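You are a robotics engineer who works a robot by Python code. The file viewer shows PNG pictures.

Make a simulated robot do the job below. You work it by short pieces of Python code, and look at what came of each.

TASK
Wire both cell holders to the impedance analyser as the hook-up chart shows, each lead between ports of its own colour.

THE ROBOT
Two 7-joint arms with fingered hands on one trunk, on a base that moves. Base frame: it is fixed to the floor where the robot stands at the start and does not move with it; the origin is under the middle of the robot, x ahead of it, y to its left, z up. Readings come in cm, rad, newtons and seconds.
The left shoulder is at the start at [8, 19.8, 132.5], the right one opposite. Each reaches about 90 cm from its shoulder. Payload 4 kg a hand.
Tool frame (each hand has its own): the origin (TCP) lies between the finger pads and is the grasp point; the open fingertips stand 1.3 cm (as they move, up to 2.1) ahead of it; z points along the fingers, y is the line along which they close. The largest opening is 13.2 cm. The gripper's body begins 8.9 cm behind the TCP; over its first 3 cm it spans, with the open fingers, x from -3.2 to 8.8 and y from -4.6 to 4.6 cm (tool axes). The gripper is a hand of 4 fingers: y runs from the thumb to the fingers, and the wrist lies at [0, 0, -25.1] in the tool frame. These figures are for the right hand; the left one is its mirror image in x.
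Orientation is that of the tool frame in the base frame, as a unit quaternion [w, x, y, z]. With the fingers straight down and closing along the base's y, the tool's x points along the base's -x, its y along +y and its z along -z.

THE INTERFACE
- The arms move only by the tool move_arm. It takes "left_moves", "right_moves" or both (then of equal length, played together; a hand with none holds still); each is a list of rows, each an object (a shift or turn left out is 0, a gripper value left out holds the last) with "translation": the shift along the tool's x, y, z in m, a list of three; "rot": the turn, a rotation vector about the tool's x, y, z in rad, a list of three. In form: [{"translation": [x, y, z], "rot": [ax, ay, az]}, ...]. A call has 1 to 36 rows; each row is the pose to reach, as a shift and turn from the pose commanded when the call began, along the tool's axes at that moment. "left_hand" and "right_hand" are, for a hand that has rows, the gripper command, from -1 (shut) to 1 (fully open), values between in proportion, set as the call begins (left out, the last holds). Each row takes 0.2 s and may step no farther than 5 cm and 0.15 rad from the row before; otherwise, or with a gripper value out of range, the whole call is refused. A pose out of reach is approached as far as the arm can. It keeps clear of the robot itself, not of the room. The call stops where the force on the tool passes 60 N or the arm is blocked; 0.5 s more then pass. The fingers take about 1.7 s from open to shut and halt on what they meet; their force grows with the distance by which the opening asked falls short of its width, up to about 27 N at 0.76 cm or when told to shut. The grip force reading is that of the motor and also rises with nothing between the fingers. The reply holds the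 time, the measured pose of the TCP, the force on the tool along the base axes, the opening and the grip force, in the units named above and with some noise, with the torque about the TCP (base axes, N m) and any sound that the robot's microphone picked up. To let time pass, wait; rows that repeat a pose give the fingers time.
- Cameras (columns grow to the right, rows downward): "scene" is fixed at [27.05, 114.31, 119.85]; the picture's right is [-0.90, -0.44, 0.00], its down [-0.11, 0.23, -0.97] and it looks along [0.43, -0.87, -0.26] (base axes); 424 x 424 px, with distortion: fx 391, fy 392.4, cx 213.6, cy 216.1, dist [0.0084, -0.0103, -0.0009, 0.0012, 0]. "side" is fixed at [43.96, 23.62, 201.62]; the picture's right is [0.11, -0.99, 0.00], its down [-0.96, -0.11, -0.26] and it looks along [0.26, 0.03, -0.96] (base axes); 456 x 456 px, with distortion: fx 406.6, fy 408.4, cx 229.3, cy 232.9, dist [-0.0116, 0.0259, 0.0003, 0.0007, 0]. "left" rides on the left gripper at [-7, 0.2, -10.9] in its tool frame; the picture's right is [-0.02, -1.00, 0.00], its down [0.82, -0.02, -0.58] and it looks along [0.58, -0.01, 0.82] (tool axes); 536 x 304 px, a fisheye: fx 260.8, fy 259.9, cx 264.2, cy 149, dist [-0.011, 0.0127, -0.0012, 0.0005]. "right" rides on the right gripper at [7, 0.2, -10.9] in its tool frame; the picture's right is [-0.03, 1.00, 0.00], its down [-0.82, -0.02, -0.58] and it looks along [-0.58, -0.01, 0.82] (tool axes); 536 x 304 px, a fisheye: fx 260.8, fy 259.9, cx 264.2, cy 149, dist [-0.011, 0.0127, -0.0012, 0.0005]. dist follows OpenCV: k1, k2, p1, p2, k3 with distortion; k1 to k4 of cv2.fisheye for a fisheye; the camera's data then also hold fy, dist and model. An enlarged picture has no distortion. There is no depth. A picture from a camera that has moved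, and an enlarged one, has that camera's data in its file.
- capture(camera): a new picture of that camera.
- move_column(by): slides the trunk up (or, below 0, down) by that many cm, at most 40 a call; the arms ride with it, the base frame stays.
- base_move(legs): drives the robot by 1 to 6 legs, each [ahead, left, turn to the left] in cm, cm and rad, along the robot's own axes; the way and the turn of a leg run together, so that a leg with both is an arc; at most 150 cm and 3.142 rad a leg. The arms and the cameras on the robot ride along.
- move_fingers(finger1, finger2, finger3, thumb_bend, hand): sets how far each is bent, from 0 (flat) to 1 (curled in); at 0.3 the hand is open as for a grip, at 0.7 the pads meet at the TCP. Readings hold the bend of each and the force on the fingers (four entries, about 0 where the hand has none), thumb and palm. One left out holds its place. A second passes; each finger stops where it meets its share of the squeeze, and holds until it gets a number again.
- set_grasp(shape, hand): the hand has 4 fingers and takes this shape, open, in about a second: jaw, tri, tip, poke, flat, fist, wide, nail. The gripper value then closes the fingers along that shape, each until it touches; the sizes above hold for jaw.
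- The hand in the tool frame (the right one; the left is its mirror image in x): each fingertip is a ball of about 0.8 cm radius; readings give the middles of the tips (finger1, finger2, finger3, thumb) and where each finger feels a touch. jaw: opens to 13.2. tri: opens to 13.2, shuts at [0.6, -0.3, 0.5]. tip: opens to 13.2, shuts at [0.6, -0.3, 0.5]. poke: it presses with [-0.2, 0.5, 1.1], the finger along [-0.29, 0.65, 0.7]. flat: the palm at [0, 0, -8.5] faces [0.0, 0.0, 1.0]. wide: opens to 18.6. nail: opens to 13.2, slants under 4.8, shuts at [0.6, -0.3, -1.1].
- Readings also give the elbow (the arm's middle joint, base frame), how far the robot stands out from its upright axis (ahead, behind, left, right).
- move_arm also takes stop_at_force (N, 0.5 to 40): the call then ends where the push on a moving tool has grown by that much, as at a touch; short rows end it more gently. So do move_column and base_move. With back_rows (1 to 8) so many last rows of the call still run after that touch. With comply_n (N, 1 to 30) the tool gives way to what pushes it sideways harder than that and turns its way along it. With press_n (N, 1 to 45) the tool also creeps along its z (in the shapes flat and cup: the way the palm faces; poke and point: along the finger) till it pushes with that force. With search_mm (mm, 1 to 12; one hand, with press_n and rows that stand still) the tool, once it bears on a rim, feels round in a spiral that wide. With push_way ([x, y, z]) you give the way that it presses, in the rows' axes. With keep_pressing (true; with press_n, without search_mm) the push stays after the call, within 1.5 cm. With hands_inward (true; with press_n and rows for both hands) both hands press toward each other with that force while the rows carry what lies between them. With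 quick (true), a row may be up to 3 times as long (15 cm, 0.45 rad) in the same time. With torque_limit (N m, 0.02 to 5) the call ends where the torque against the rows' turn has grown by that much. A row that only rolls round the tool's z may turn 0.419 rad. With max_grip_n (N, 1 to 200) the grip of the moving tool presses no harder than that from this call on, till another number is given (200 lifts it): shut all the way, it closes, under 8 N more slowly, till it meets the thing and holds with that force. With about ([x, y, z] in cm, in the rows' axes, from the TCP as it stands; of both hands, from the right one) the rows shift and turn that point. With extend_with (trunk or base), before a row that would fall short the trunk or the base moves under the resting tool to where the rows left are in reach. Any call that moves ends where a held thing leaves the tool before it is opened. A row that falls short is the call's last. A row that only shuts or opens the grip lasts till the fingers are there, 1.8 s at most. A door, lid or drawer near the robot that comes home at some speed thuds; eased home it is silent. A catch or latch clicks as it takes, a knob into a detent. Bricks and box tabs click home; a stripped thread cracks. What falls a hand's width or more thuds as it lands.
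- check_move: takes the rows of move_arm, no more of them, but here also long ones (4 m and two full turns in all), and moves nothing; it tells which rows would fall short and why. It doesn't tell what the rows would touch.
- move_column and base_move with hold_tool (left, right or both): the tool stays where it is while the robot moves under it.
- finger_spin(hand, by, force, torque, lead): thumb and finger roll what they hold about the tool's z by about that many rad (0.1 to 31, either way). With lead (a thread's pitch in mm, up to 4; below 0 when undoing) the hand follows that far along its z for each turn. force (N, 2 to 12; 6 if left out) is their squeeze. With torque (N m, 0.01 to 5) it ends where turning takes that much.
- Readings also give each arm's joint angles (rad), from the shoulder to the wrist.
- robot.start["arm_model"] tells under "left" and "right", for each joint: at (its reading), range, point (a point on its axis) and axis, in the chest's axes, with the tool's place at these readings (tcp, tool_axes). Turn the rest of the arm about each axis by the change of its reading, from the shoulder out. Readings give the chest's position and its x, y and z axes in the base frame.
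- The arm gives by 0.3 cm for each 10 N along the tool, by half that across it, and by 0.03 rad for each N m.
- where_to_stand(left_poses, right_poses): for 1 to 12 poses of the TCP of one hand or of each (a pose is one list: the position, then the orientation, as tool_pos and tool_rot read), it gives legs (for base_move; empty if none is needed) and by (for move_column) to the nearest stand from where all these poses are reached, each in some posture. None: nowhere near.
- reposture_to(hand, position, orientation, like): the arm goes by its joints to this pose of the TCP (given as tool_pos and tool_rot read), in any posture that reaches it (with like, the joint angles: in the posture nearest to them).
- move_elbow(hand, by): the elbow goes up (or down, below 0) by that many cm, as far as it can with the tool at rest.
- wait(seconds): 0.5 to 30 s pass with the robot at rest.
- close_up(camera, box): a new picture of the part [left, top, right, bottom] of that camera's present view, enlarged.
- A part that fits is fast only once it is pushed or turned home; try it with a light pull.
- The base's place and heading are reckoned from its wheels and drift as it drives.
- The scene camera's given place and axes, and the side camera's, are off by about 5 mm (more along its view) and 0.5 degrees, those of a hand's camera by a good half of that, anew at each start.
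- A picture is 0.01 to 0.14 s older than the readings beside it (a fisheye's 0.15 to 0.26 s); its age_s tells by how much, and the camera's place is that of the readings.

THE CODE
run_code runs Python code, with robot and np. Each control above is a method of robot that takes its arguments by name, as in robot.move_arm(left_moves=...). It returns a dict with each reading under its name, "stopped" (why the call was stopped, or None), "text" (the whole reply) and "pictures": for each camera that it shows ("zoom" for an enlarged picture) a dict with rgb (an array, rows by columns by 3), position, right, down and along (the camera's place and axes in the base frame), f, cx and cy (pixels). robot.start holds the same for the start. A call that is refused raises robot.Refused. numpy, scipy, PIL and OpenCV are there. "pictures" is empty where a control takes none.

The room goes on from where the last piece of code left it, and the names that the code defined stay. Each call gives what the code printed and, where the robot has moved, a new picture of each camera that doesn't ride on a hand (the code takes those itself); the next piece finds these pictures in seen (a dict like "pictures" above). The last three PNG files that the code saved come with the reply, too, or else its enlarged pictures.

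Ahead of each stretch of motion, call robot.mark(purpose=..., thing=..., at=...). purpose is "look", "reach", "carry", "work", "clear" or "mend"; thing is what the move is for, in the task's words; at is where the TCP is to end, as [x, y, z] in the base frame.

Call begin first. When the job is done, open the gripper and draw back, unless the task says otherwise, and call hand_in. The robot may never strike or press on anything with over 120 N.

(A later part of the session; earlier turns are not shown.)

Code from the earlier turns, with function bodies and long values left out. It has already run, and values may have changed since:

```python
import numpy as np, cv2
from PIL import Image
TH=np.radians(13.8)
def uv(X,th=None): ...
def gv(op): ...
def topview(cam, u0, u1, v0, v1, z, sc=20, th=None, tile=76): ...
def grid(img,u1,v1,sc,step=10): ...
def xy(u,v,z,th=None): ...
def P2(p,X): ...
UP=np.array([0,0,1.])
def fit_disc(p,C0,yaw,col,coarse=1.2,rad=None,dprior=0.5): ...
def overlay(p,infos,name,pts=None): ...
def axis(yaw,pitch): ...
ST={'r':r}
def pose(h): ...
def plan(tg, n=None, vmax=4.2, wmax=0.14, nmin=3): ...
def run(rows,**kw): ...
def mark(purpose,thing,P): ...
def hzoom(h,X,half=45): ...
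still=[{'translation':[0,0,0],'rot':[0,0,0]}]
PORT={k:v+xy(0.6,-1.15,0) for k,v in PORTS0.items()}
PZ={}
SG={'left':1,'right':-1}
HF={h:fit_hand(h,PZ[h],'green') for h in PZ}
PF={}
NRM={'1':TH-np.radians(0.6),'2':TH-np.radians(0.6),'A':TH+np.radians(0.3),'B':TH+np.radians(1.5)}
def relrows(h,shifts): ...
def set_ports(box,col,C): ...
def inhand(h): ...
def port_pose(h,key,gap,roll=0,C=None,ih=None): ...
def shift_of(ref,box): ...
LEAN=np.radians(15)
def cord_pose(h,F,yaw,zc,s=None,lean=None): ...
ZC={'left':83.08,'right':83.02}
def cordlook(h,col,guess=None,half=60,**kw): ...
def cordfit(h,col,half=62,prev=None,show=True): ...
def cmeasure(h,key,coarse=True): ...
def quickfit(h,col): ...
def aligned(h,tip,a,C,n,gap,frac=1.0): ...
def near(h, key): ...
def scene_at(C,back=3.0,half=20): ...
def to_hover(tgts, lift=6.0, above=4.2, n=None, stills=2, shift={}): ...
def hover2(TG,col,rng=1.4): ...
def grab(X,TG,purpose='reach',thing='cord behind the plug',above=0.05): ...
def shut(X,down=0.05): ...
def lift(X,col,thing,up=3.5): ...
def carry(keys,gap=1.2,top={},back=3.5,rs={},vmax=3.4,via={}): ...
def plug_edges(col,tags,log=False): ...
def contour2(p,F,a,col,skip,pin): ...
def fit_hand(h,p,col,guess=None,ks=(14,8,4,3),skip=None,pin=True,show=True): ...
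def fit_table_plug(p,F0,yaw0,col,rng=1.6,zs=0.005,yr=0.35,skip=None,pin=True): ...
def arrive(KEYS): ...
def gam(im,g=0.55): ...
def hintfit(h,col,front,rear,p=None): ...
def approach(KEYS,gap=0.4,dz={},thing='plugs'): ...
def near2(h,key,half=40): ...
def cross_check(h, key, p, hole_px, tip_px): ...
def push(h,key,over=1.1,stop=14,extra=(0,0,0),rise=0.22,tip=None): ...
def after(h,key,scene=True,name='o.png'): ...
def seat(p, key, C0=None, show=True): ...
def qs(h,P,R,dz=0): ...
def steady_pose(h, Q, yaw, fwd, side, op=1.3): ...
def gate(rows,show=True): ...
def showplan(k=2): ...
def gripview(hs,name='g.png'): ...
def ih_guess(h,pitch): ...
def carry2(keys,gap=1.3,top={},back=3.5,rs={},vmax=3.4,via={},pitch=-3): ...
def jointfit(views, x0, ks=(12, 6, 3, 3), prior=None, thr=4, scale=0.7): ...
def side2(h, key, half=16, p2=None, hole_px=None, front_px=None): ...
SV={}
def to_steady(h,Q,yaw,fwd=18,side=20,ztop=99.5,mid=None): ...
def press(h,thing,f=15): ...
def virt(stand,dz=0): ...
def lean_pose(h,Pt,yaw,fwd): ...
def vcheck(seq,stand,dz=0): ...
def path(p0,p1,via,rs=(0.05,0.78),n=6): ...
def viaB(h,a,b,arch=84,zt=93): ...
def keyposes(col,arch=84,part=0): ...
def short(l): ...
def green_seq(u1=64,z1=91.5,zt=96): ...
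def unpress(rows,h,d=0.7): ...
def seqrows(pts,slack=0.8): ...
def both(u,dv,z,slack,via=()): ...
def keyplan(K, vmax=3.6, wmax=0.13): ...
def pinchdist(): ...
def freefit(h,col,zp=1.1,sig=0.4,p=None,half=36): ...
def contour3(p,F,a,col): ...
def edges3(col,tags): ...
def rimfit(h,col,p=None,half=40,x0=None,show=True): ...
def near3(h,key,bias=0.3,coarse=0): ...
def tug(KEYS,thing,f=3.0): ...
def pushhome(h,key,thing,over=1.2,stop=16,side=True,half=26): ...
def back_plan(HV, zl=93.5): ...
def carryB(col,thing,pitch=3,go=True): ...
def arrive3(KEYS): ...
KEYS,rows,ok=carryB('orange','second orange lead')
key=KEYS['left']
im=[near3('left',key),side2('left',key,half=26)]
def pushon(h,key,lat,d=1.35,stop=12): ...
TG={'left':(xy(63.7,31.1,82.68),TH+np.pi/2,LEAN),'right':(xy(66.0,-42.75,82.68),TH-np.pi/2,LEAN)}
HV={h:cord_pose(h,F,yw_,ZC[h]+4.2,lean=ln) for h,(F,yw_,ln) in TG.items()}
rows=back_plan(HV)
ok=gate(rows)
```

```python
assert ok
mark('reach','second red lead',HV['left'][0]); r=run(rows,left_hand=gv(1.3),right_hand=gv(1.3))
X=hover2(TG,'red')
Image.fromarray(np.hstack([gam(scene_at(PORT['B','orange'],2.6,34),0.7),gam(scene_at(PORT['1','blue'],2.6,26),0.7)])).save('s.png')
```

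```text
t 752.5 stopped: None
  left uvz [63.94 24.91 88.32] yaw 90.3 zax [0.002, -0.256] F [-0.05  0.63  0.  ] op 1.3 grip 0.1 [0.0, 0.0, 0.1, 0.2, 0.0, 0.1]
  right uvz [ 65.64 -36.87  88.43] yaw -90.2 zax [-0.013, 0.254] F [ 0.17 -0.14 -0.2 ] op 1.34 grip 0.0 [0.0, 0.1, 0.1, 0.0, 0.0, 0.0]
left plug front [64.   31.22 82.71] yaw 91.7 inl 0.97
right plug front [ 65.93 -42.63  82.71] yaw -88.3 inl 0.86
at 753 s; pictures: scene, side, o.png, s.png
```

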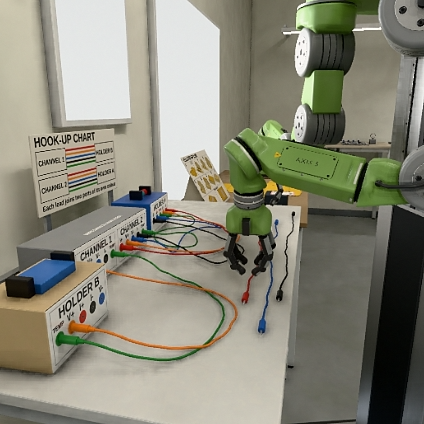

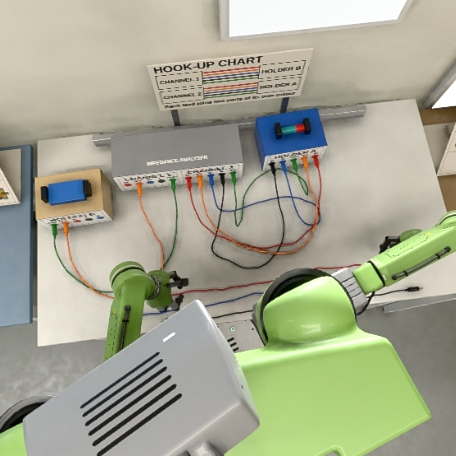

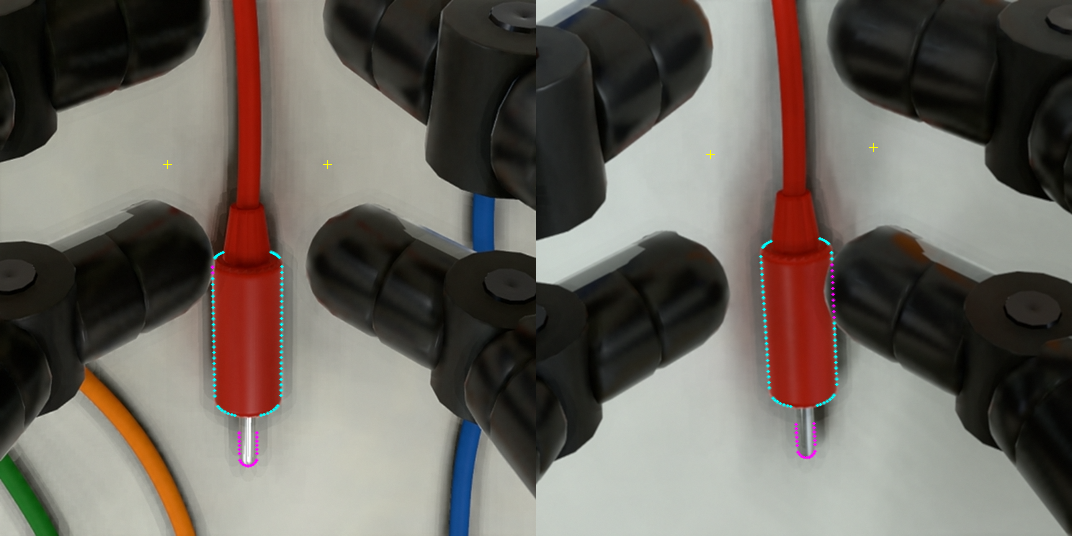

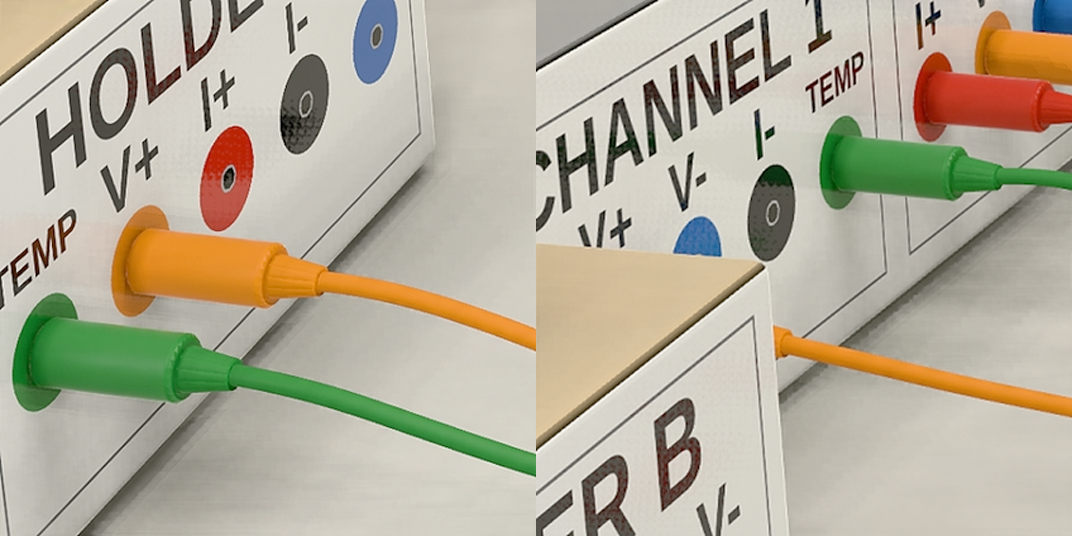

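```python
r=grab(X,TG,thing='second red lead'); r=shut(X); gripview(X)
assert all(r[h+'_opening']<0.15 for h in X)
tg={h:dict(P=pose(h)[0]+UP*3.5-axis(X[h][3],0)*0.35) for h in X}; rows=plan(tg,n=4); assert gate(rows)
r=lift(X,'red','second red lead')
set_ports('B','orange',xy(88.58,54.63,86.8)); set_ports('1','orange',xy(97.92,32.3,86.86))
KEYS,rows,ok=carryB('red','second red lead',go=False)
```

```text
t 754.2 stopped: None
  left uvz [64.17 25.26 84.04] yaw 91.7 zax [0.005, -0.259] F [-0.44  0.31  0.  ] op 1.3 grip 0.1 [0.1, 0.1, 0.0, 0.0, 0.1, 0.0]
  right uvz [ 65.88 -36.56  83.98] yaw -88.3 zax [-0.013, 0.259] F [ 0.87 -0.21  0.4 ] op 1.35 grip 0.0 [0.1, 0.5, 0.1, 0.0, 0.1, 0.0]
t 755.1 stopped: None
  left uvz [64.2 25.2 83.9] yaw 91.6 zax [0.008, -0.259] F [-0.73  0.8   3.  ] op 1.35 grip 0.1 [0.0, 1.2, 1.4, 0.0, 0.1, 0.0]
  right uvz [ 65.83 -36.58  83.94] yaw -88.3 zax [-0.012, 0.258] F [0.48 0.71 3.6 ] op 1.41 grip 0.0 [0.1, 1.8, 2.2, 0.0, 0.1, 0.0]
   tip centre z 82.95 [None, [2.31, 1.28, 1.38], [2.33, -1.33, 1.42], None]
   tip centre z 82.99 [None, [-2.28, 1.34, 1.36], [-2.3, -1.22, 1.41], None]
t 756.8 stopped: None
  left uvz [64.19 25.23 83.86] yaw 91.7 zax [0.008, -0.256] F [-1.62 -0.73  5.1 ] op 0.0 grip 16.4 [0.0, 4.8, 9.6, 0.0, 0.1, 0.0]
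  right uvz [ 65.87 -36.53  84.03] yaw -88.4 zax [-0.008, 0.256] F [0.97 0.17 6.1 ] op 0.01 grip 15.8 [0.0, 7.7, 0.0, 0.0, 0.0, 0.1]
   [[-1.93, 0.56, 0.58], [1.84, 0.52, 0.45], [1.8, -0.53, 0.56], [-1.87, -0.36, 0.57]] [None, [2.34, 0.23, 0.54], [2.29, -0.24, 0.88], None]
   [[1.79, 0.61, 0.71], [-1.79, 0.57, 0.65], [-1.76, -0.41, 0.59], [1.78, -0.45, 0.65]] [None, [-2.23, 0.3, 1.14], None, None]
4 ['every row is in reach']
t 760.2 stopped: None
  left uvz [64.39 24.67 87.27] yaw 91.8 zax [0.008, -0.259] F [-0.09 -0.8   0.4 ] op 0.0 grip 15.7 [0.1, 4.5, 4.5, 0.0, 0.0, 0.1]
  right uvz [ 65.83 -36.07  87.21] yaw -88.4 zax [-0.01, 0.259] F [ 0.07  0.29 -0.1 ] op 0.01 grip 16.4 [0.0, 0.0, 0.0, 0.0, 0.1, 0.0]
left in hand: front [6.31, 0.17, 0.52] yaw 2.9 pitch 3.9 z at pinch 0.83 inl 0.96 | world yaw 88.8 pitch -11.1 tip [64.41 32.02 84.86]
right in hand: front [6.48, -0.51, 1.38] yaw -6.4 pitch -4.7 z at pinch 0.99 inl 0.81 | world yaw -95.2 pitch -19.6 tip [ 65.35 -43.31  83.73]
32 ['every row is in reach']
left [[64.6, 24.8, 87.4], [66.6, 26.6, 89.6], [70.5, 32.0, 93.6], [73.2, 41.2, 95.6], [75.0, 47.2, 95.9], [76.3, 50.1, 95.2], [77.5, 50.8, 93.5], [79.0, 50.9, 89.7]]
right [[66.1, -35.9, 87.4], [69.8, -33.7, 90.0], [77.1, -26.1, 94.1], [82.4, -12.9, 94.9], [85.9, 1.2, 95.0], [86.4, 15.7, 94.6], [87.0, 31.0, 93.5], [88.0, 35.5, 90.0]]
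True [63.7 63.5 62.7 60.6 57.7 52.1 43.8 34.  22.2 18.1 17.7]
at 763 s; pictures: scene, side, g.png, o.png
```

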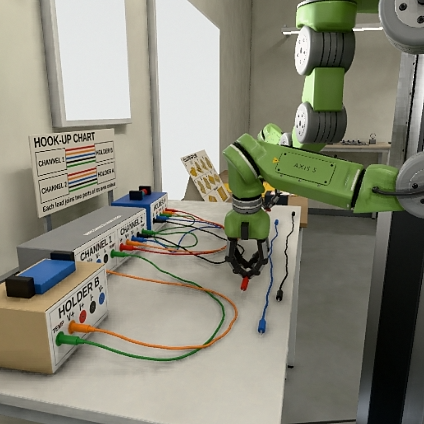

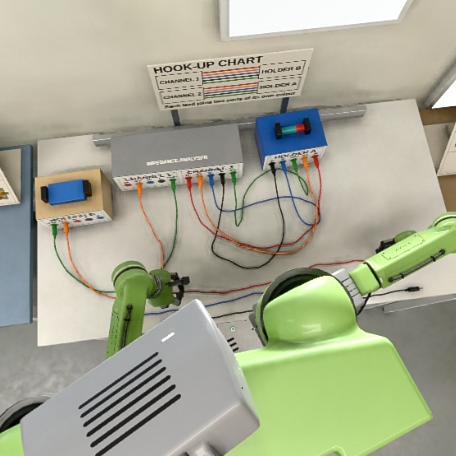

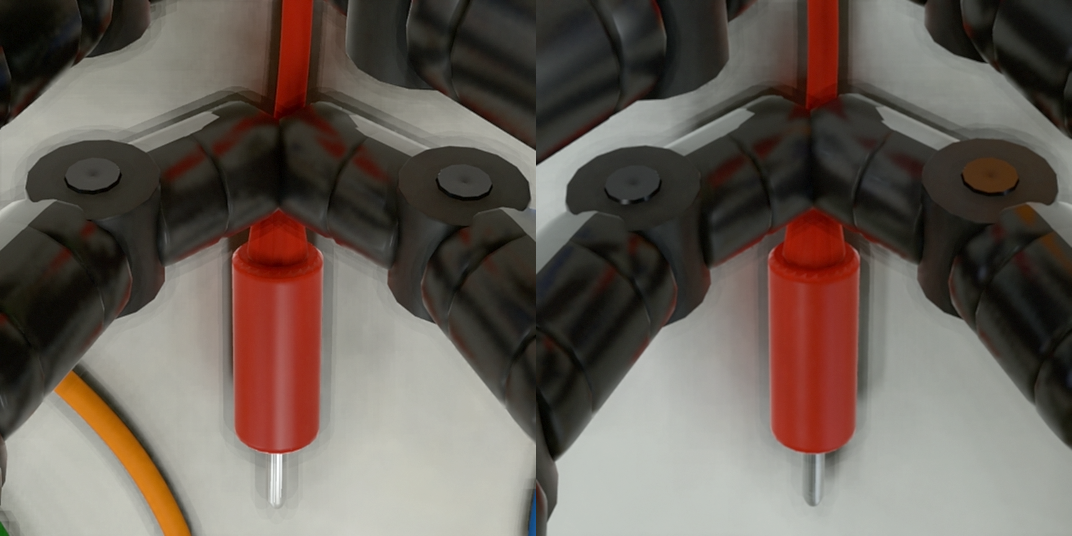

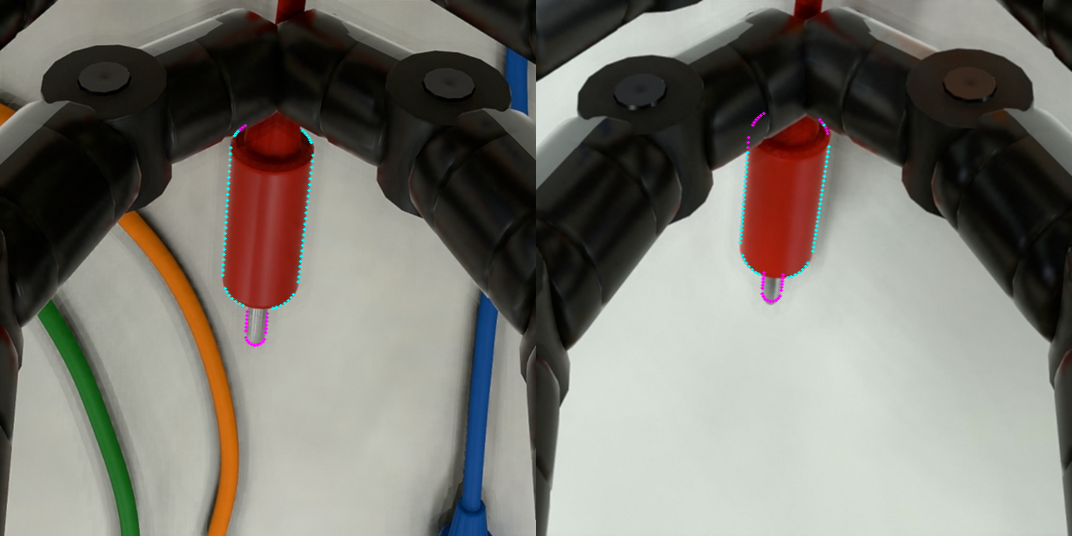

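```python
def carryB(col,thing,go=True):
    KEYS={'left':('B',col),'right':('1',col)}
    E={h:port_pose(h,k,1.5,ih=ih_guess(h,max(HF[h]['x'][4]*0.7-0.06,-0.2))) for h,k in KEYS.items()}
    aL,aR=uv(pose('left')[0]),uv(pose('right')[0]); eL,eR=uv(E['left'][0]),uv(E['right'][0])
    r1=xy(max(aR[0]+11,75.5),aR[1]+9.5,94); l1=xy(max(aL[0]+6,68),aL[1]+min(7,(eL[1]-aL[1])*0.3),93.5)
    K={'left':([(l1,0.1),(xy(74.5,min(eL[1]-1.5,aL[1]*0.2+eL[1]*0.8),96),0.38),(xy(76.5,eL[1]-0.5,95),0.72),(xy(eL[0]-1.2,eL[1],92),1),(E['left'][0],1)],E['left'][1]),
       'right':([(r1,0.1),(xy(85,-4,95),0.38),(xy(86.5,(eR[1]-4)/2+3,94.5),0.72),(xy(eR[0]-1.2,eR[1]-0.9,92.3),1),(E['right'][0],1)],E['right'][1])}
    rows=keyplan(K,vmax=3.8); ok=gate(rows) and ST['good'] and pinchdist().max()<65.0; showplan(4); print(ST['good'],pinchdist()[::3])
    if go:
        assert ok; mark('carry',thing,E['left'][0]); run(rows)
    return KEYS,rows,ok
KEYS,rows,ok=carryB('red','second red lead'); arrive3(KEYS)
Image.fromarray(grid(topview('side',52,104,0,66,82.5,sc=14),104,66,14)).save('tv.png')
```

```text
32 ['every row is in reach']
left [[64.6, 24.8, 87.4], [66.6, 26.6, 89.6], [70.5, 32.0, 93.6], [73.2, 41.3, 95.6], [75.1, 47.2, 95.9], [76.3, 50.1, 95.2], [77.5, 50.8, 93.5], [79.0, 50.9, 89.6]]
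right [[66.1, -35.9, 87.4], [69.8, -33.7, 90.0], [77.1, -26.0, 94.1], [82.4, -12.8, 94.9], [85.9, 1.4, 95.0], [86.4, 15.9, 94.6], [86.9, 31.3, 93.4], [87.9, 35.5, 89.7]]
True [63.7 63.5 62.7 60.6 57.7 52.1 43.7 33.8 21.9 18.  17.7]
t 773.1 stopped: None
  left uvz [79.3  50.86 87.73] yaw 3.3 zax [0.014, -0.003] F [-0.9   0.12 -0.3 ] op 0.0 grip 16.0 [0.1, 0.1, 0.1, 0.0, 0.0, 0.0]
  right uvz [88.4  35.53 87.77] yaw 4.0 zax [0.118, 0.002] F [0.32 0.03 0.2 ] op 0.01 grip 16.0 [0.0, 0.0, 0.0, 0.0, 0.0, 0.0]
left front [6.49, -0.05, 1.96] zp -0.12 inl 0.4 0.53 | yaw 2.6 pitch -23.2 port [88.56 51.18 86.77] hole-tip [ 1.25 -0.21  1.68]
   port [88.58 51.18 86.75] 1.0 hole-tip [ 1.27 -0.21  1.66]
right front [6.26, 0.05, 2.25] zp 1.12 inl 0.81 0.56 | yaw 4.7 pitch -7.5 port [98.12 35.62 86.94] hole-tip [ 1.62 -0.5   1.03]
   port [98.1  35.61 86.95] 1.0 hole-tip [ 1.6  -0.51  1.04]
at 786 s; pictures: scene, side, o.png, tv.png
```

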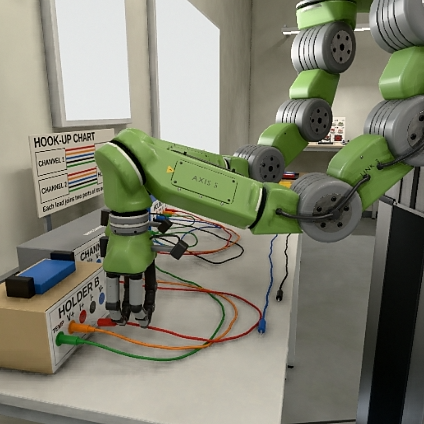

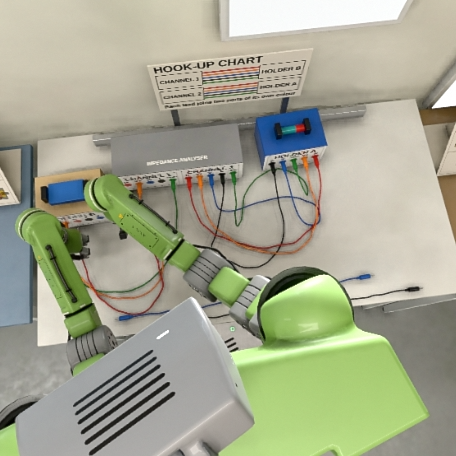

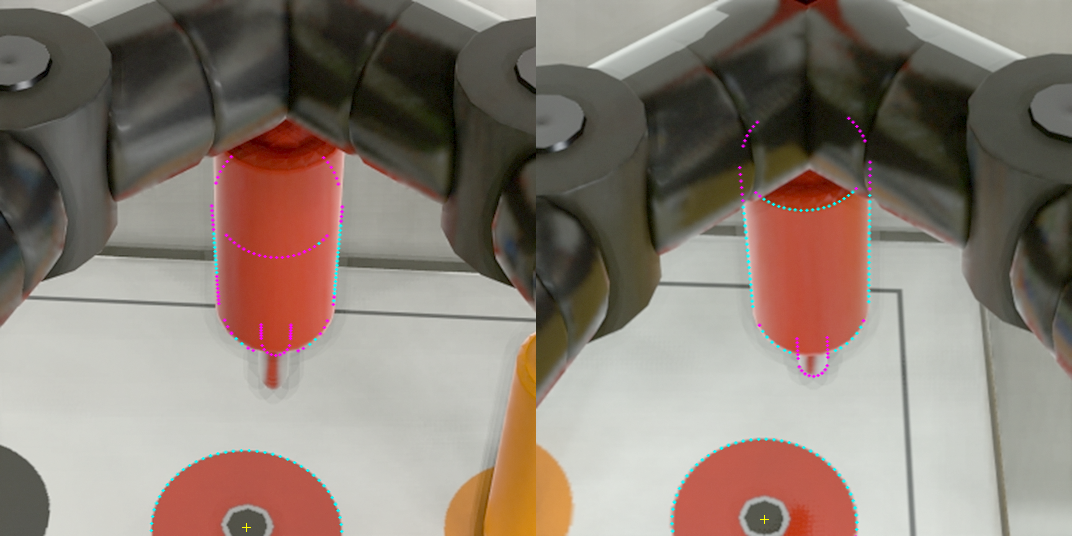

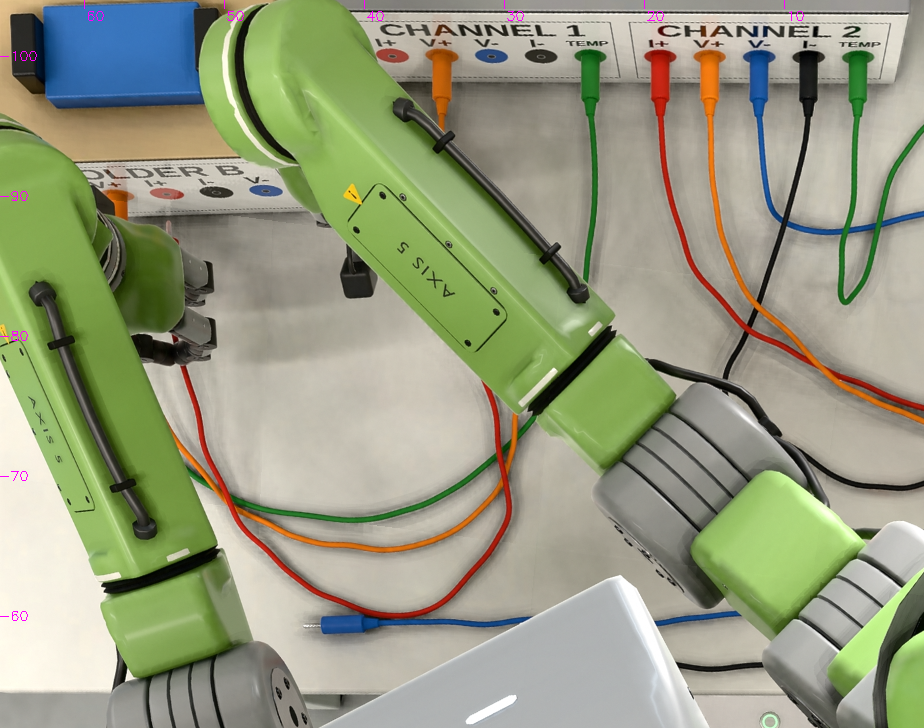

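```python
def near3(h,key,bias=0.3,coarse=0,starts=None):
    col=key[1]; P,R=pose(h); x0=HF[h]['x'].copy(); p=hzoom(h,P+R@np.array([(x0[0]+0.2)*SG[h],x0[1],x0[2]]),42); PZ[h]=p
    G=[x0]
    for zp in (0.8,1.05,1.3):
        g=x0.copy(); g[4]=np.arctan((zp-g[2])/(g[0]-1.8)); G.append(g)
    f=max((rimfit(h,col,p=p,x0=g,show=False)[1] for g in G+(starts or [])),key=lambda f:f['inl']); x=f['x']
    C,inf=fit_disc(p,PF[key][0],NRM[key[0]],col,coarse=coarse,dprior=0.1)
    if PF[key][1] is None or inf['inl']>0.7: PF[key]=(C,inf)
    C=PF[key][0]
    d=f['F']-p['position']; d*=bias/np.linalg.norm(d); f['F']=f['F']+d; f['tip']=f['tip']+d; f['zp']=x[2]+np.tan(x[4])*(x[0]-1.8); HF[h]=f
    print(h,'front',np.round(x[:3],2).tolist(),'zp %.2f'%f['zp'],'inl',f['inl'],inf['inl'],'| yaw %.1f pitch %.1f'%(np.degrees(np.arctan2(f['a'][1],f['a'][0])-NRM[key[0]]),np.degrees(np.arcsin(f['a'][2]))),'port',uv(C),'hole-tip',uv(C-f['tip']))
    return overlay(dict(p,rgb=gam(p['rgb'],0.6)),[f,inf],None,pts=[P2(p,C)])
im=[near3(h,k) for h,k in KEYS.items()]+[side2('left',KEYS['left'],half=26)]; Image.fromarray(np.hstack(im)).save('o.png')
```

```text
left front [6.07, -0.04, 1.51] zp 0.96 inl 0.87 0.89 | yaw 2.1 pitch -6.6 port [88.58 51.18 86.74] hole-tip [ 1.6  -0.17  0.81]
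right front [6.28, 0.04, 2.27] zp 1.14 inl 0.78 1.0 | yaw 4.6 pitch -7.4 port [98.1  35.61 86.95] hole-tip [ 1.58 -0.51  1.06]
left side view: inl 0.7 1.0 | pitch -5.2 hole-tip [ 1.6  -0.17  0.78] anchor [-0.29 -0.17 -0.03]
at 792 s; pictures: o.png
```

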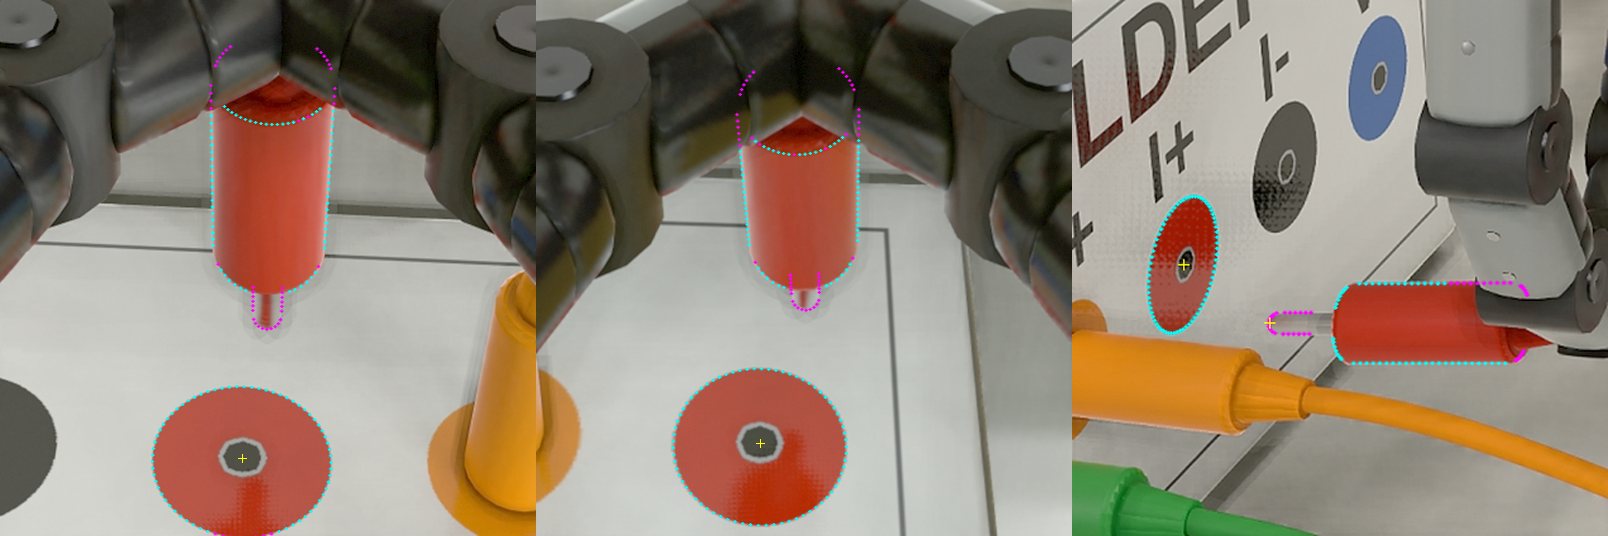

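```python
def approach(KEYS,gap=0.45,dz={},thing='plugs'):
    tg={}
    for h,key in KEYS.items():
        n=axis(NRM[key[0]],0); P,R=aligned(h,HF[h]['tip'],HF[h]['a'],PF[key][0]+UP*dz.get(h,0),n,gap); tg[h]=dict(P=P,R=R,via=[P-n*0.35])
    rows=plan(tg,nmin=4); assert gate(rows,False)
    mark('work',thing,list(tg.values())[0]['P']); return run(rows)
r=approach(KEYS,0.5,thing='second red lead')
im=[near3(h,k) for h,k in KEYS.items()]+[side2('left',KEYS['left'],half=26)]; Image.fromarray(np.hstack(im)).save('o.png')
pl=hzoom('left',PF[KEYS['right']][0]-axis(TH,0)*2,24); Image.fromarray(gam(pl['rgb'],0.7)).save('s.png')
```

```text
t 795.4 stopped: None
  left uvz [80.25 50.92 87.86] yaw 1.3 zax [0.126, -0.006] F [ 0.12 -0.34  1.  ] op 0.0 grip 16.1 [0.0, 0.0, 0.0, 0.0, 0.0, 0.0]
  right uvz [89.31 35.83 87.57] yaw -0.5 zax [0.246, -0.017] F [-0.75 -0.12 -0.7 ] op 0.01 grip 16.0 [0.1, 0.0, 0.1, 0.1, 0.0, 0.1]
left front [6.04, -0.02, 1.52] zp 0.93 inl 0.78 0.86 | yaw -0.3 pitch -0.6 port [88.64 51.22 86.96] hole-tip [0.56 0.12 0.04]
right front [6.25, 0.06, 2.24] zp 1.09 inl 0.76 0.81 | yaw 0.3 pitch -0.4 port [98.11 35.72 86.85] hole-tip [ 0.52 -0.06  0.08]
left side view: inl 0.78 1.0 | pitch 1.2 hole-tip [ 0.57  0.12 -0.03] anchor [-0.18 -0.2   0.14]
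at 802 s; pictures: scene, side, o.png, s.png
```

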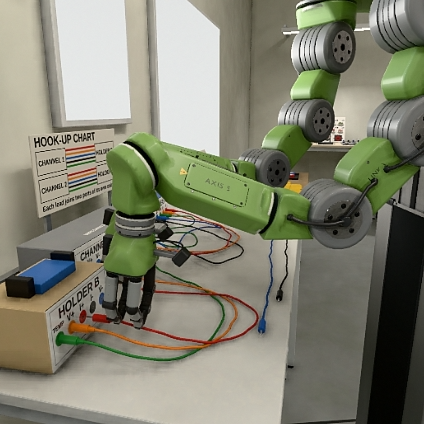

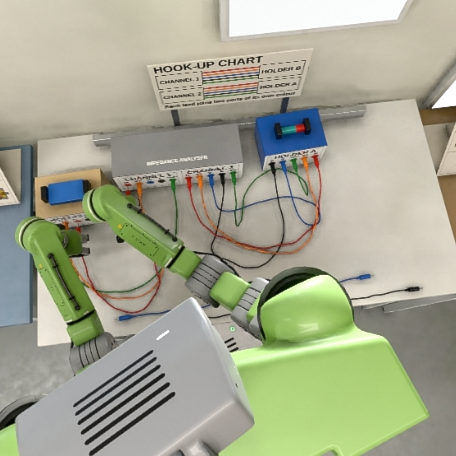

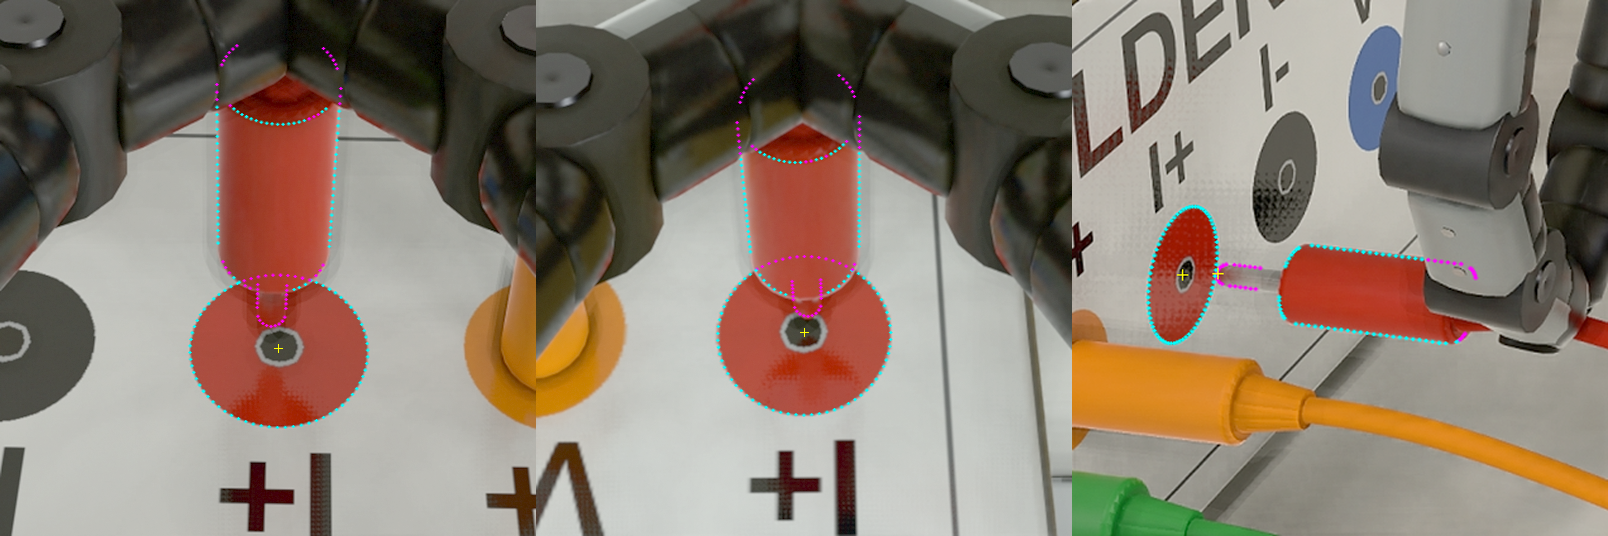

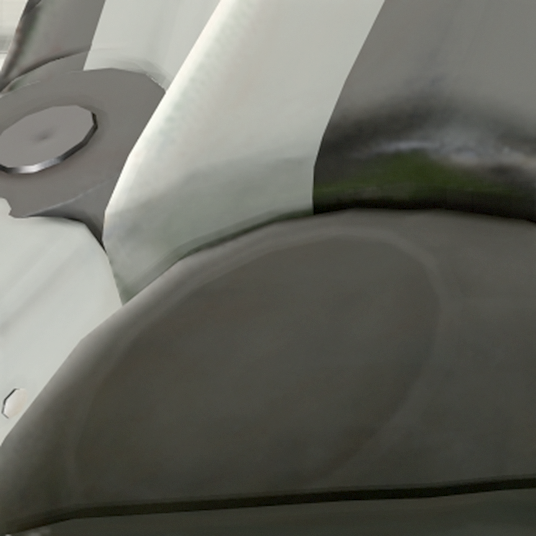

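```python
def pushhome(h,key,thing,over=1.2,stop=16,side=True,half=26,more=0.0):
    f=HF[h]; tip=f['tip']; pt=np.arcsin(f['a'][2])+0.02
    if side: tip=(tip+2*SV[h]['tip'])/3; pt=(pt+2*SV[h]['pitch'])/3
    n=axis(NRM[key[0]],0); C0=PF[key][0].copy(); mark('work',thing,pose(h)[0]+n*2.0)
    rise=0.2+5*pt+0.4*max(0,1.1-f.get('zp',1.1))+more; print('rise %.2f'%rise)
    r=push(h,key,over=over,stop=stop,tip=tip,rise=rise)
    p=hzoom(h,C0-n*1.8,44); ims=[gam(p['rgb'],0.6),gam(scene_at(C0,2.6,half),0.7)]; Image.fromarray(np.hstack(ims)).save('o.png'); return r
key=KEYS['right']; C0=PF[key][0].copy(); r=pushhome('right',key,'second red lead',over=1.3,stop=17,side=False)
```

```text
rise 0.27
t 807.3 stopped: stopped in row 20 (right hand): the force on the tool changed by as much as was asked; the commanded pose now lies on the row's line, as far along as the tool got
  right uvz [91.49 35.76 87.76] yaw -0.5 zax [0.232, -0.017] F [-5.53 -0.29  0.  ] op 0.01 grip 16.1 [0.0, 0.0, 0.0, 0.0, 0.1, 0.1]
  >> heard: snap
  >> stopped in row 20 (right hand): the force on the tool changed by as much as was asked; the commanded pose now lies on the row's line, as far along as the tool got
   moved [ 2.18 -0.07  0.19] of 3.23 rows 22
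at 809 s; pictures: scene, side, o.png
```

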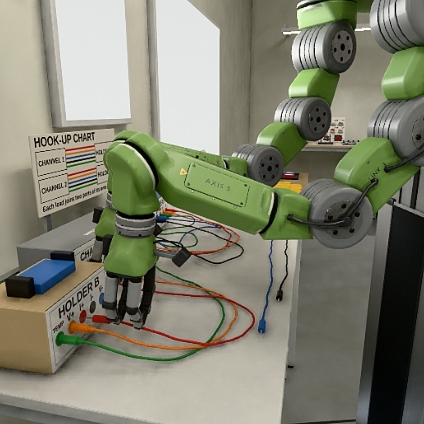

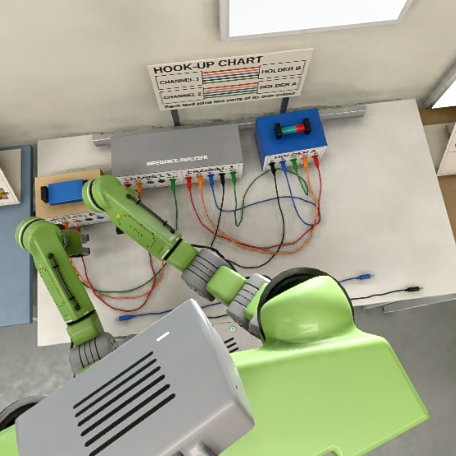

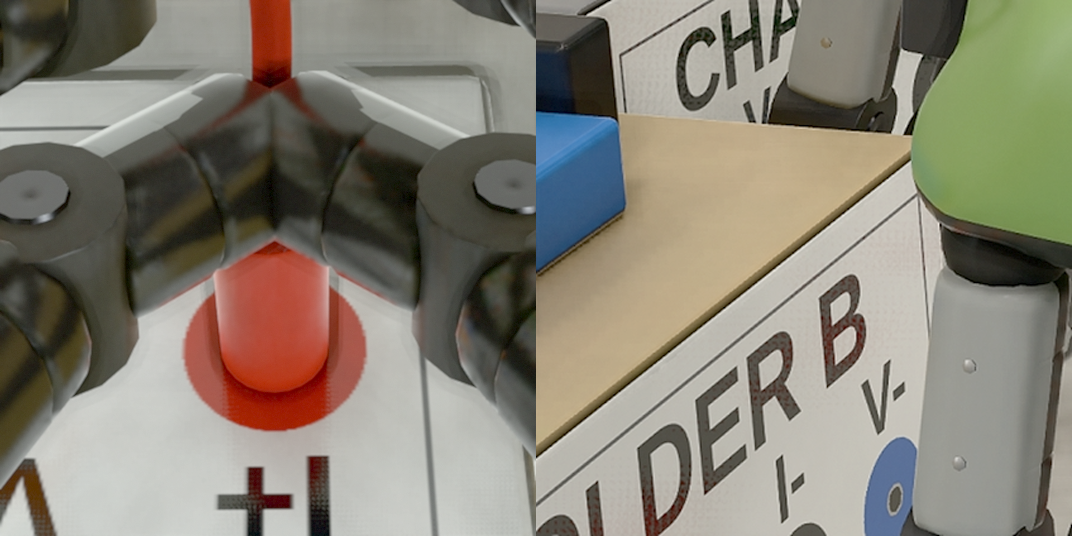

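```python
r=tug({'right':KEYS['right']},'second red lead',f=2.5)
p=hzoom('right',C0-axis(TH,0)*1.8,44); Image.fromarray(gam(p['rgb'],0.6)).save('o.png')
def to_steady(h,Q,yaw,fwd=18,side=20,ztop=99.5,mid=None,op=1.3):
    P,R=steady_pose(h,Q,yaw,np.radians(fwd),np.radians(side),op); a=uv(pose(h)[0]); b=uv(P)
    tg={h:dict(P=P+UP*0.8,R=R,via=[xy(a[0]-0.3,a[1],ztop-2.0),mid if mid is not None else xy((a[0]+b[0])/2,(a[1]+b[1])/2-1,ztop),P+UP*4.5],rs=(0.22,0.88))}
    rows=plan(tg); rows={k:still*2+v for k,v in rows.items()}; ok=gate(rows); print(uv(P),uv(R[:,2]))
    t2={'right_moves':rows['right_moves']+[rows['right_moves'][-1]]*2,'left_moves':still*len(rows['right_moves'])+relrows('left',[axis(TH,0)*1.5,axis(TH,0)*3])['left_moves']}
    return rows,tg,ok and gate(t2)
rows,tg,ok=to_steady('right',xy(91.1,43.7,93.0),NRM['B'],4,27,ztop=98.5); showplan(1)
```

```text
t 810.5 stopped: None
  right uvz [90.8  35.68 88.02] yaw -0.5 zax [0.242, -0.017] F [-0.73 -0.03  0.  ] op 0.01 grip 16.2 [0.1, 0.0, 0.0, 0.0, 0.0, 0.0]
   pull right [ 0.13 -0.06  0.1 ] moved [-0.69 -0.08  0.26]
10 ['every row is in reach']
[89.24 44.77 94.84] [ 0.06  0.45 -0.89]
12 ['every row is in reach']
right [[90.8, 35.7, 88.7], [90.7, 35.8, 91.1], [90.5, 36.1, 94.5], [90.3, 37.5, 97.5], [89.8, 40.6, 98.7], [89.4, 43.9, 98.5], [89.2, 44.7, 96.4], [89.2, 44.8, 95.6]]
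at 812 s; pictures: scene, side, o.png
```

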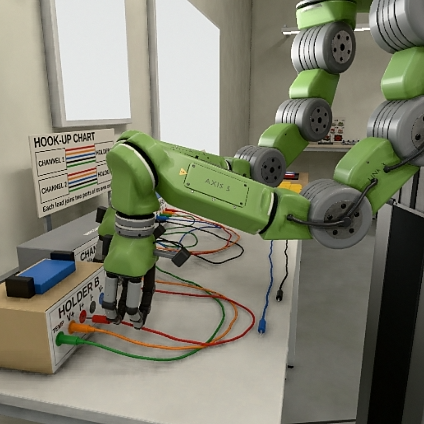

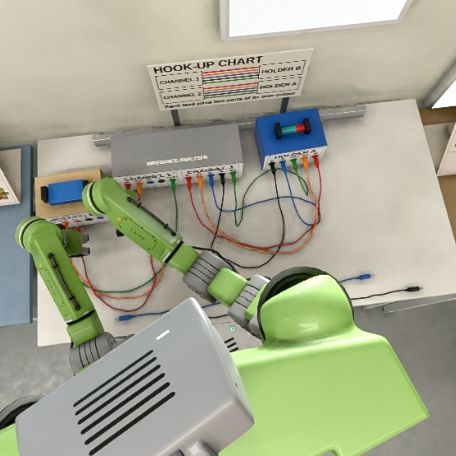

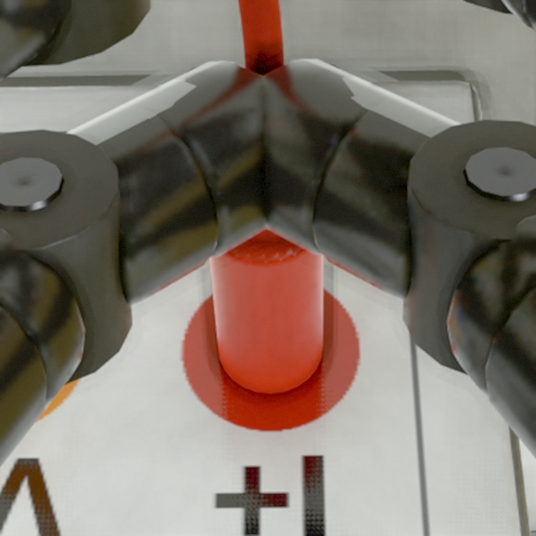

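```python
assert ok
mark('reach','Holder B',tg['right']['P']); r=run(rows,right_hand=gv(1.3))
P,R=pose('right'); print([uv(P+R@np.array(t_)) for t_ in r['right_fingertips']])
r=press('right','Holder B',14); key=KEYS['left']
im=[near3('left',key),side2('left',key,half=26)]; Image.fromarray(np.hstack(im)).save('o.png')
Image.fromarray(grid(topview('side',76,104,34,66,93.0,sc=20),104,66,20)).save('tv.png')
```

```text
t 815.8 stopped: None
  right uvz [89.15 44.95 95.48] yaw -0.3 zax [0.062, 0.456] F [0.05 0.61 0.5 ] op 1.39 grip 0.0 [0.0, 0.0, 0.0, 0.0, 0.0, 0.0]
[array([87.32, 46.58, 95.58]), array([90.86, 46.44, 95.72]), array([91.02, 43.86, 94.52]), array([87.48, 43.94, 94.23])]
t 817.4 stopped: None
  right uvz [89.27 44.96 94.14] yaw -0.4 zax [0.071, 0.461] F [-1.01 -2.43 13.6 ] op 1.38 grip 0.2 [0.1, 0.1, 12.8, 0.0, 0.0, 0.0]
[None, None, [-1.39, -1.16, 0.77], None]
left front [6.04, -0.08, 1.62] zp 0.98 inl 0.86 0.92 | yaw 0.9 pitch -1.4 port [88.6  51.23 86.84] hole-tip [0.62 0.09 0.16]
left side view: inl 0.76 1.0 | pitch 0.0 hole-tip [0.57 0.09 0.2 ] anchor [-0.24 -0.17  0.03]
at 824 s; pictures: scene, side, o.png, tv.png
```

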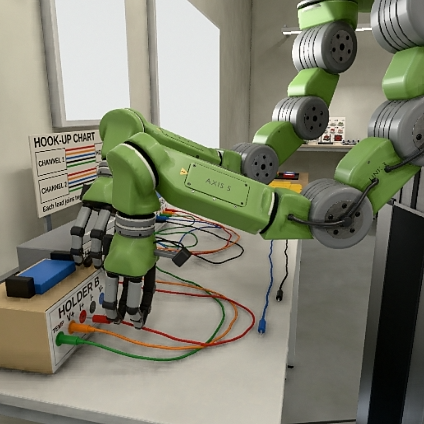

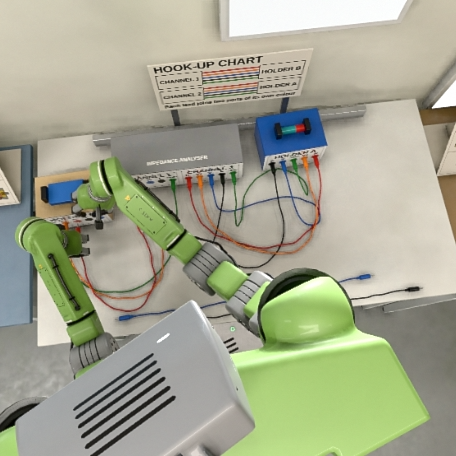

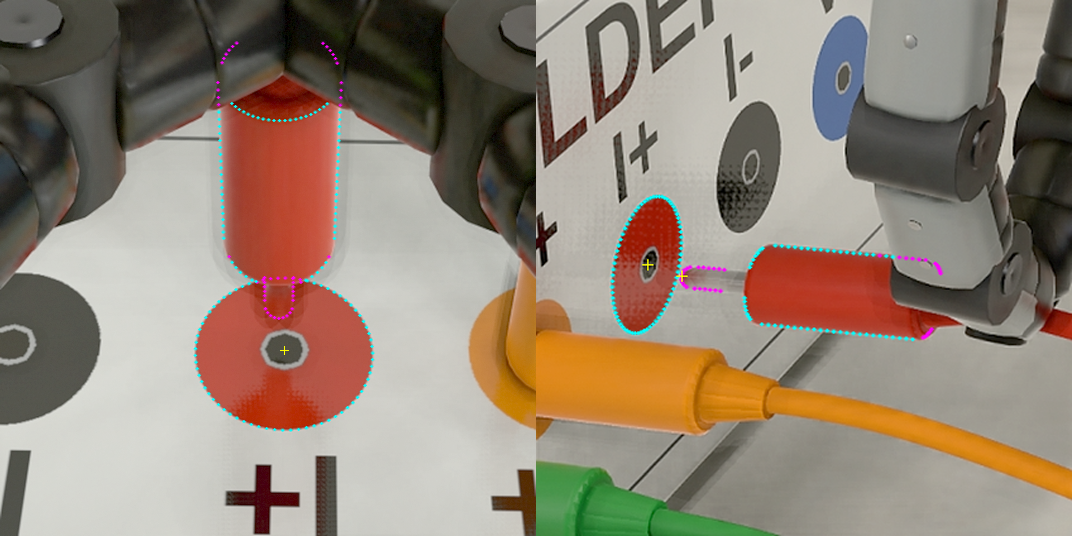

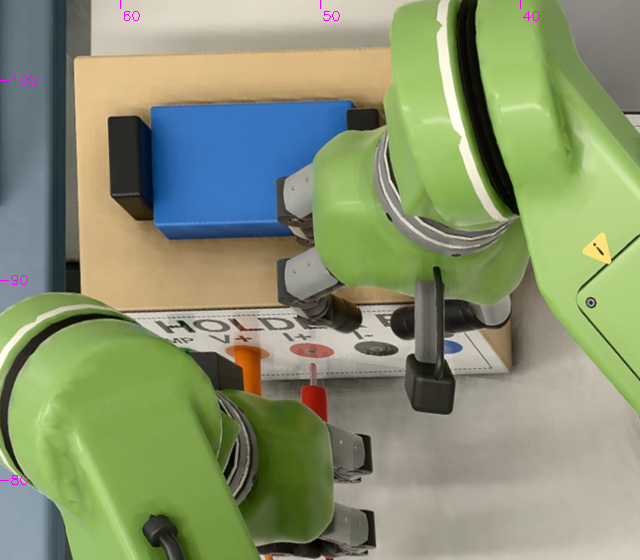

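```python
r=pushhome('left',key,'second red lead',over=1.2,stop=16,more=0.05)
```

```text
rise 0.29
t 829.5 stopped: stopped in row 20 (left hand): the force on the tool changed by as much as was asked; the commanded pose now lies on the row's line, as far along as the tool got
  left uvz [82.37 51.11 87.84] yaw 1.0 zax [0.108, -0.006] F [-6.67 -0.32 -0.2 ] op 0.0 grip 15.5 [0.1, 10.5, 0.0, 0.0, 0.0, 0.1]
  >> heard: snap
  >> stopped in row 20 (left hand): the force on the tool changed by as much as was asked; the commanded pose now lies on the row's line, as far along as the tool got
   moved [2.23 0.24 0.09] of 3.19 rows 21
at 831 s; pictures: scene, side, o.png
```

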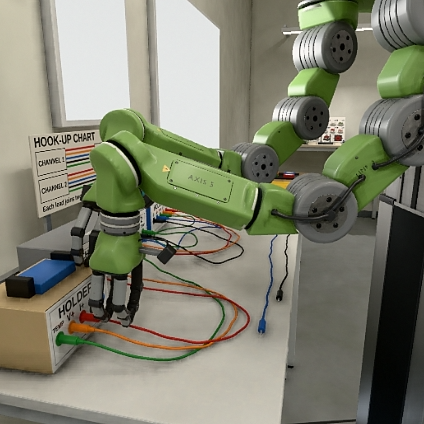

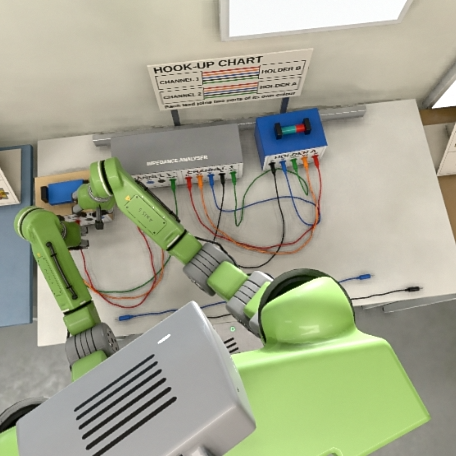

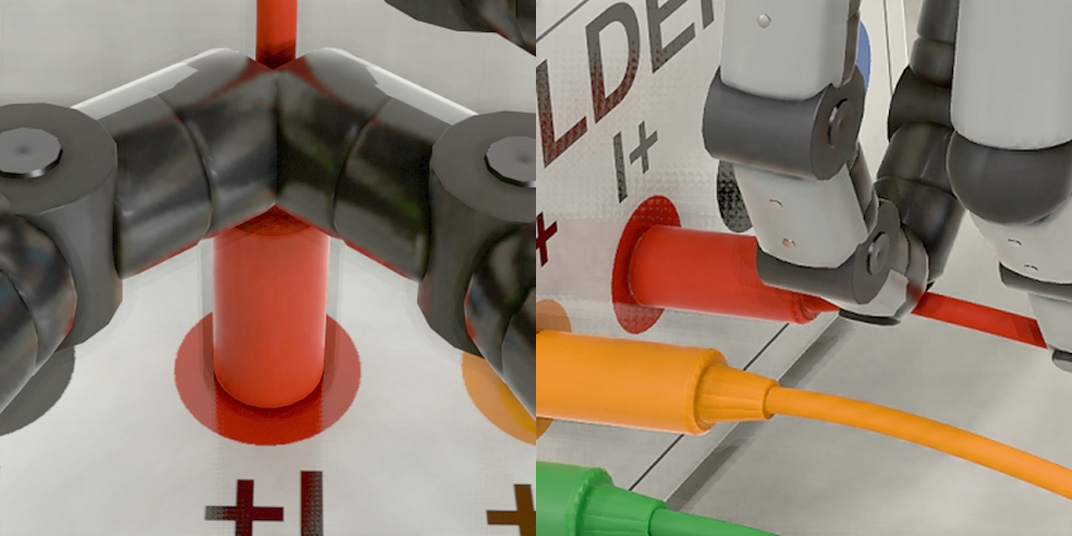

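```python
r=tug({'left':KEYS['left']},'second red lead',f=3.0)
Image.fromarray(gam(scene_at(PF[key][0],2.6,26),0.7)).save('s.png')
TG={'left':(xy(59.25,41.85,82.68),TH+np.pi/2,LEAN),'right':(xy(62.0,-32.1,82.68),TH-np.pi/2,LEAN)}
HV={h:cord_pose(h,F,yw_,ZC[h]+4.2,lean=ln) for h,(F,yw_,ln) in TG.items()}
rows=back_plan(HV); unpress(rows,'right',0.4); ok=gate(rows); showplan(3); print(ST['good'])
Image.fromarray(grid(topview('side',52,82,-52,52,82.5,sc=14),82,52,14)).save('tv.png')
```

```text
t 833.6 stopped: None
  left uvz [81.94 50.97 87.85] yaw 1.1 zax [0.112, -0.004] F [-0.7  -1.17  0.  ] op 0.0 grip 15.8 [0.0, 0.0, 0.1, 0.1, 0.0, 0.1]
   pull left [1.7  0.07 0.09] moved [-0.42 -0.13  0.01]
31 ['every row is in reach']
left [[81.9, 51.0, 88.3], [81.6, 51.0, 91.1], [80.6, 50.4, 92.9], [78.9, 48.9, 93.5], [75.7, 46.8, 93.3], [71.9, 44.3, 93.0], [68.4, 41.9, 92.5], [64.5, 39.3, 91.4], [61.0, 36.9, 89.5], [59.4, 35.9, 88.4]]
right [[89.3, 45.0, 95.1], [88.9, 43.7, 97.3], [88.0, 36.0, 97.1], [86.8, 22.7, 96.6], [86.2, 10.5, 95.2], [84.7, -1.4, 93.6], [80.0, -13.5, 92.5], [73.1, -23.1, 91.3], [66.1, -25.8, 89.4], [62.4, -26.0, 88.3]]
True
at 843 s; pictures: scene, side, s.png, tv.png
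```

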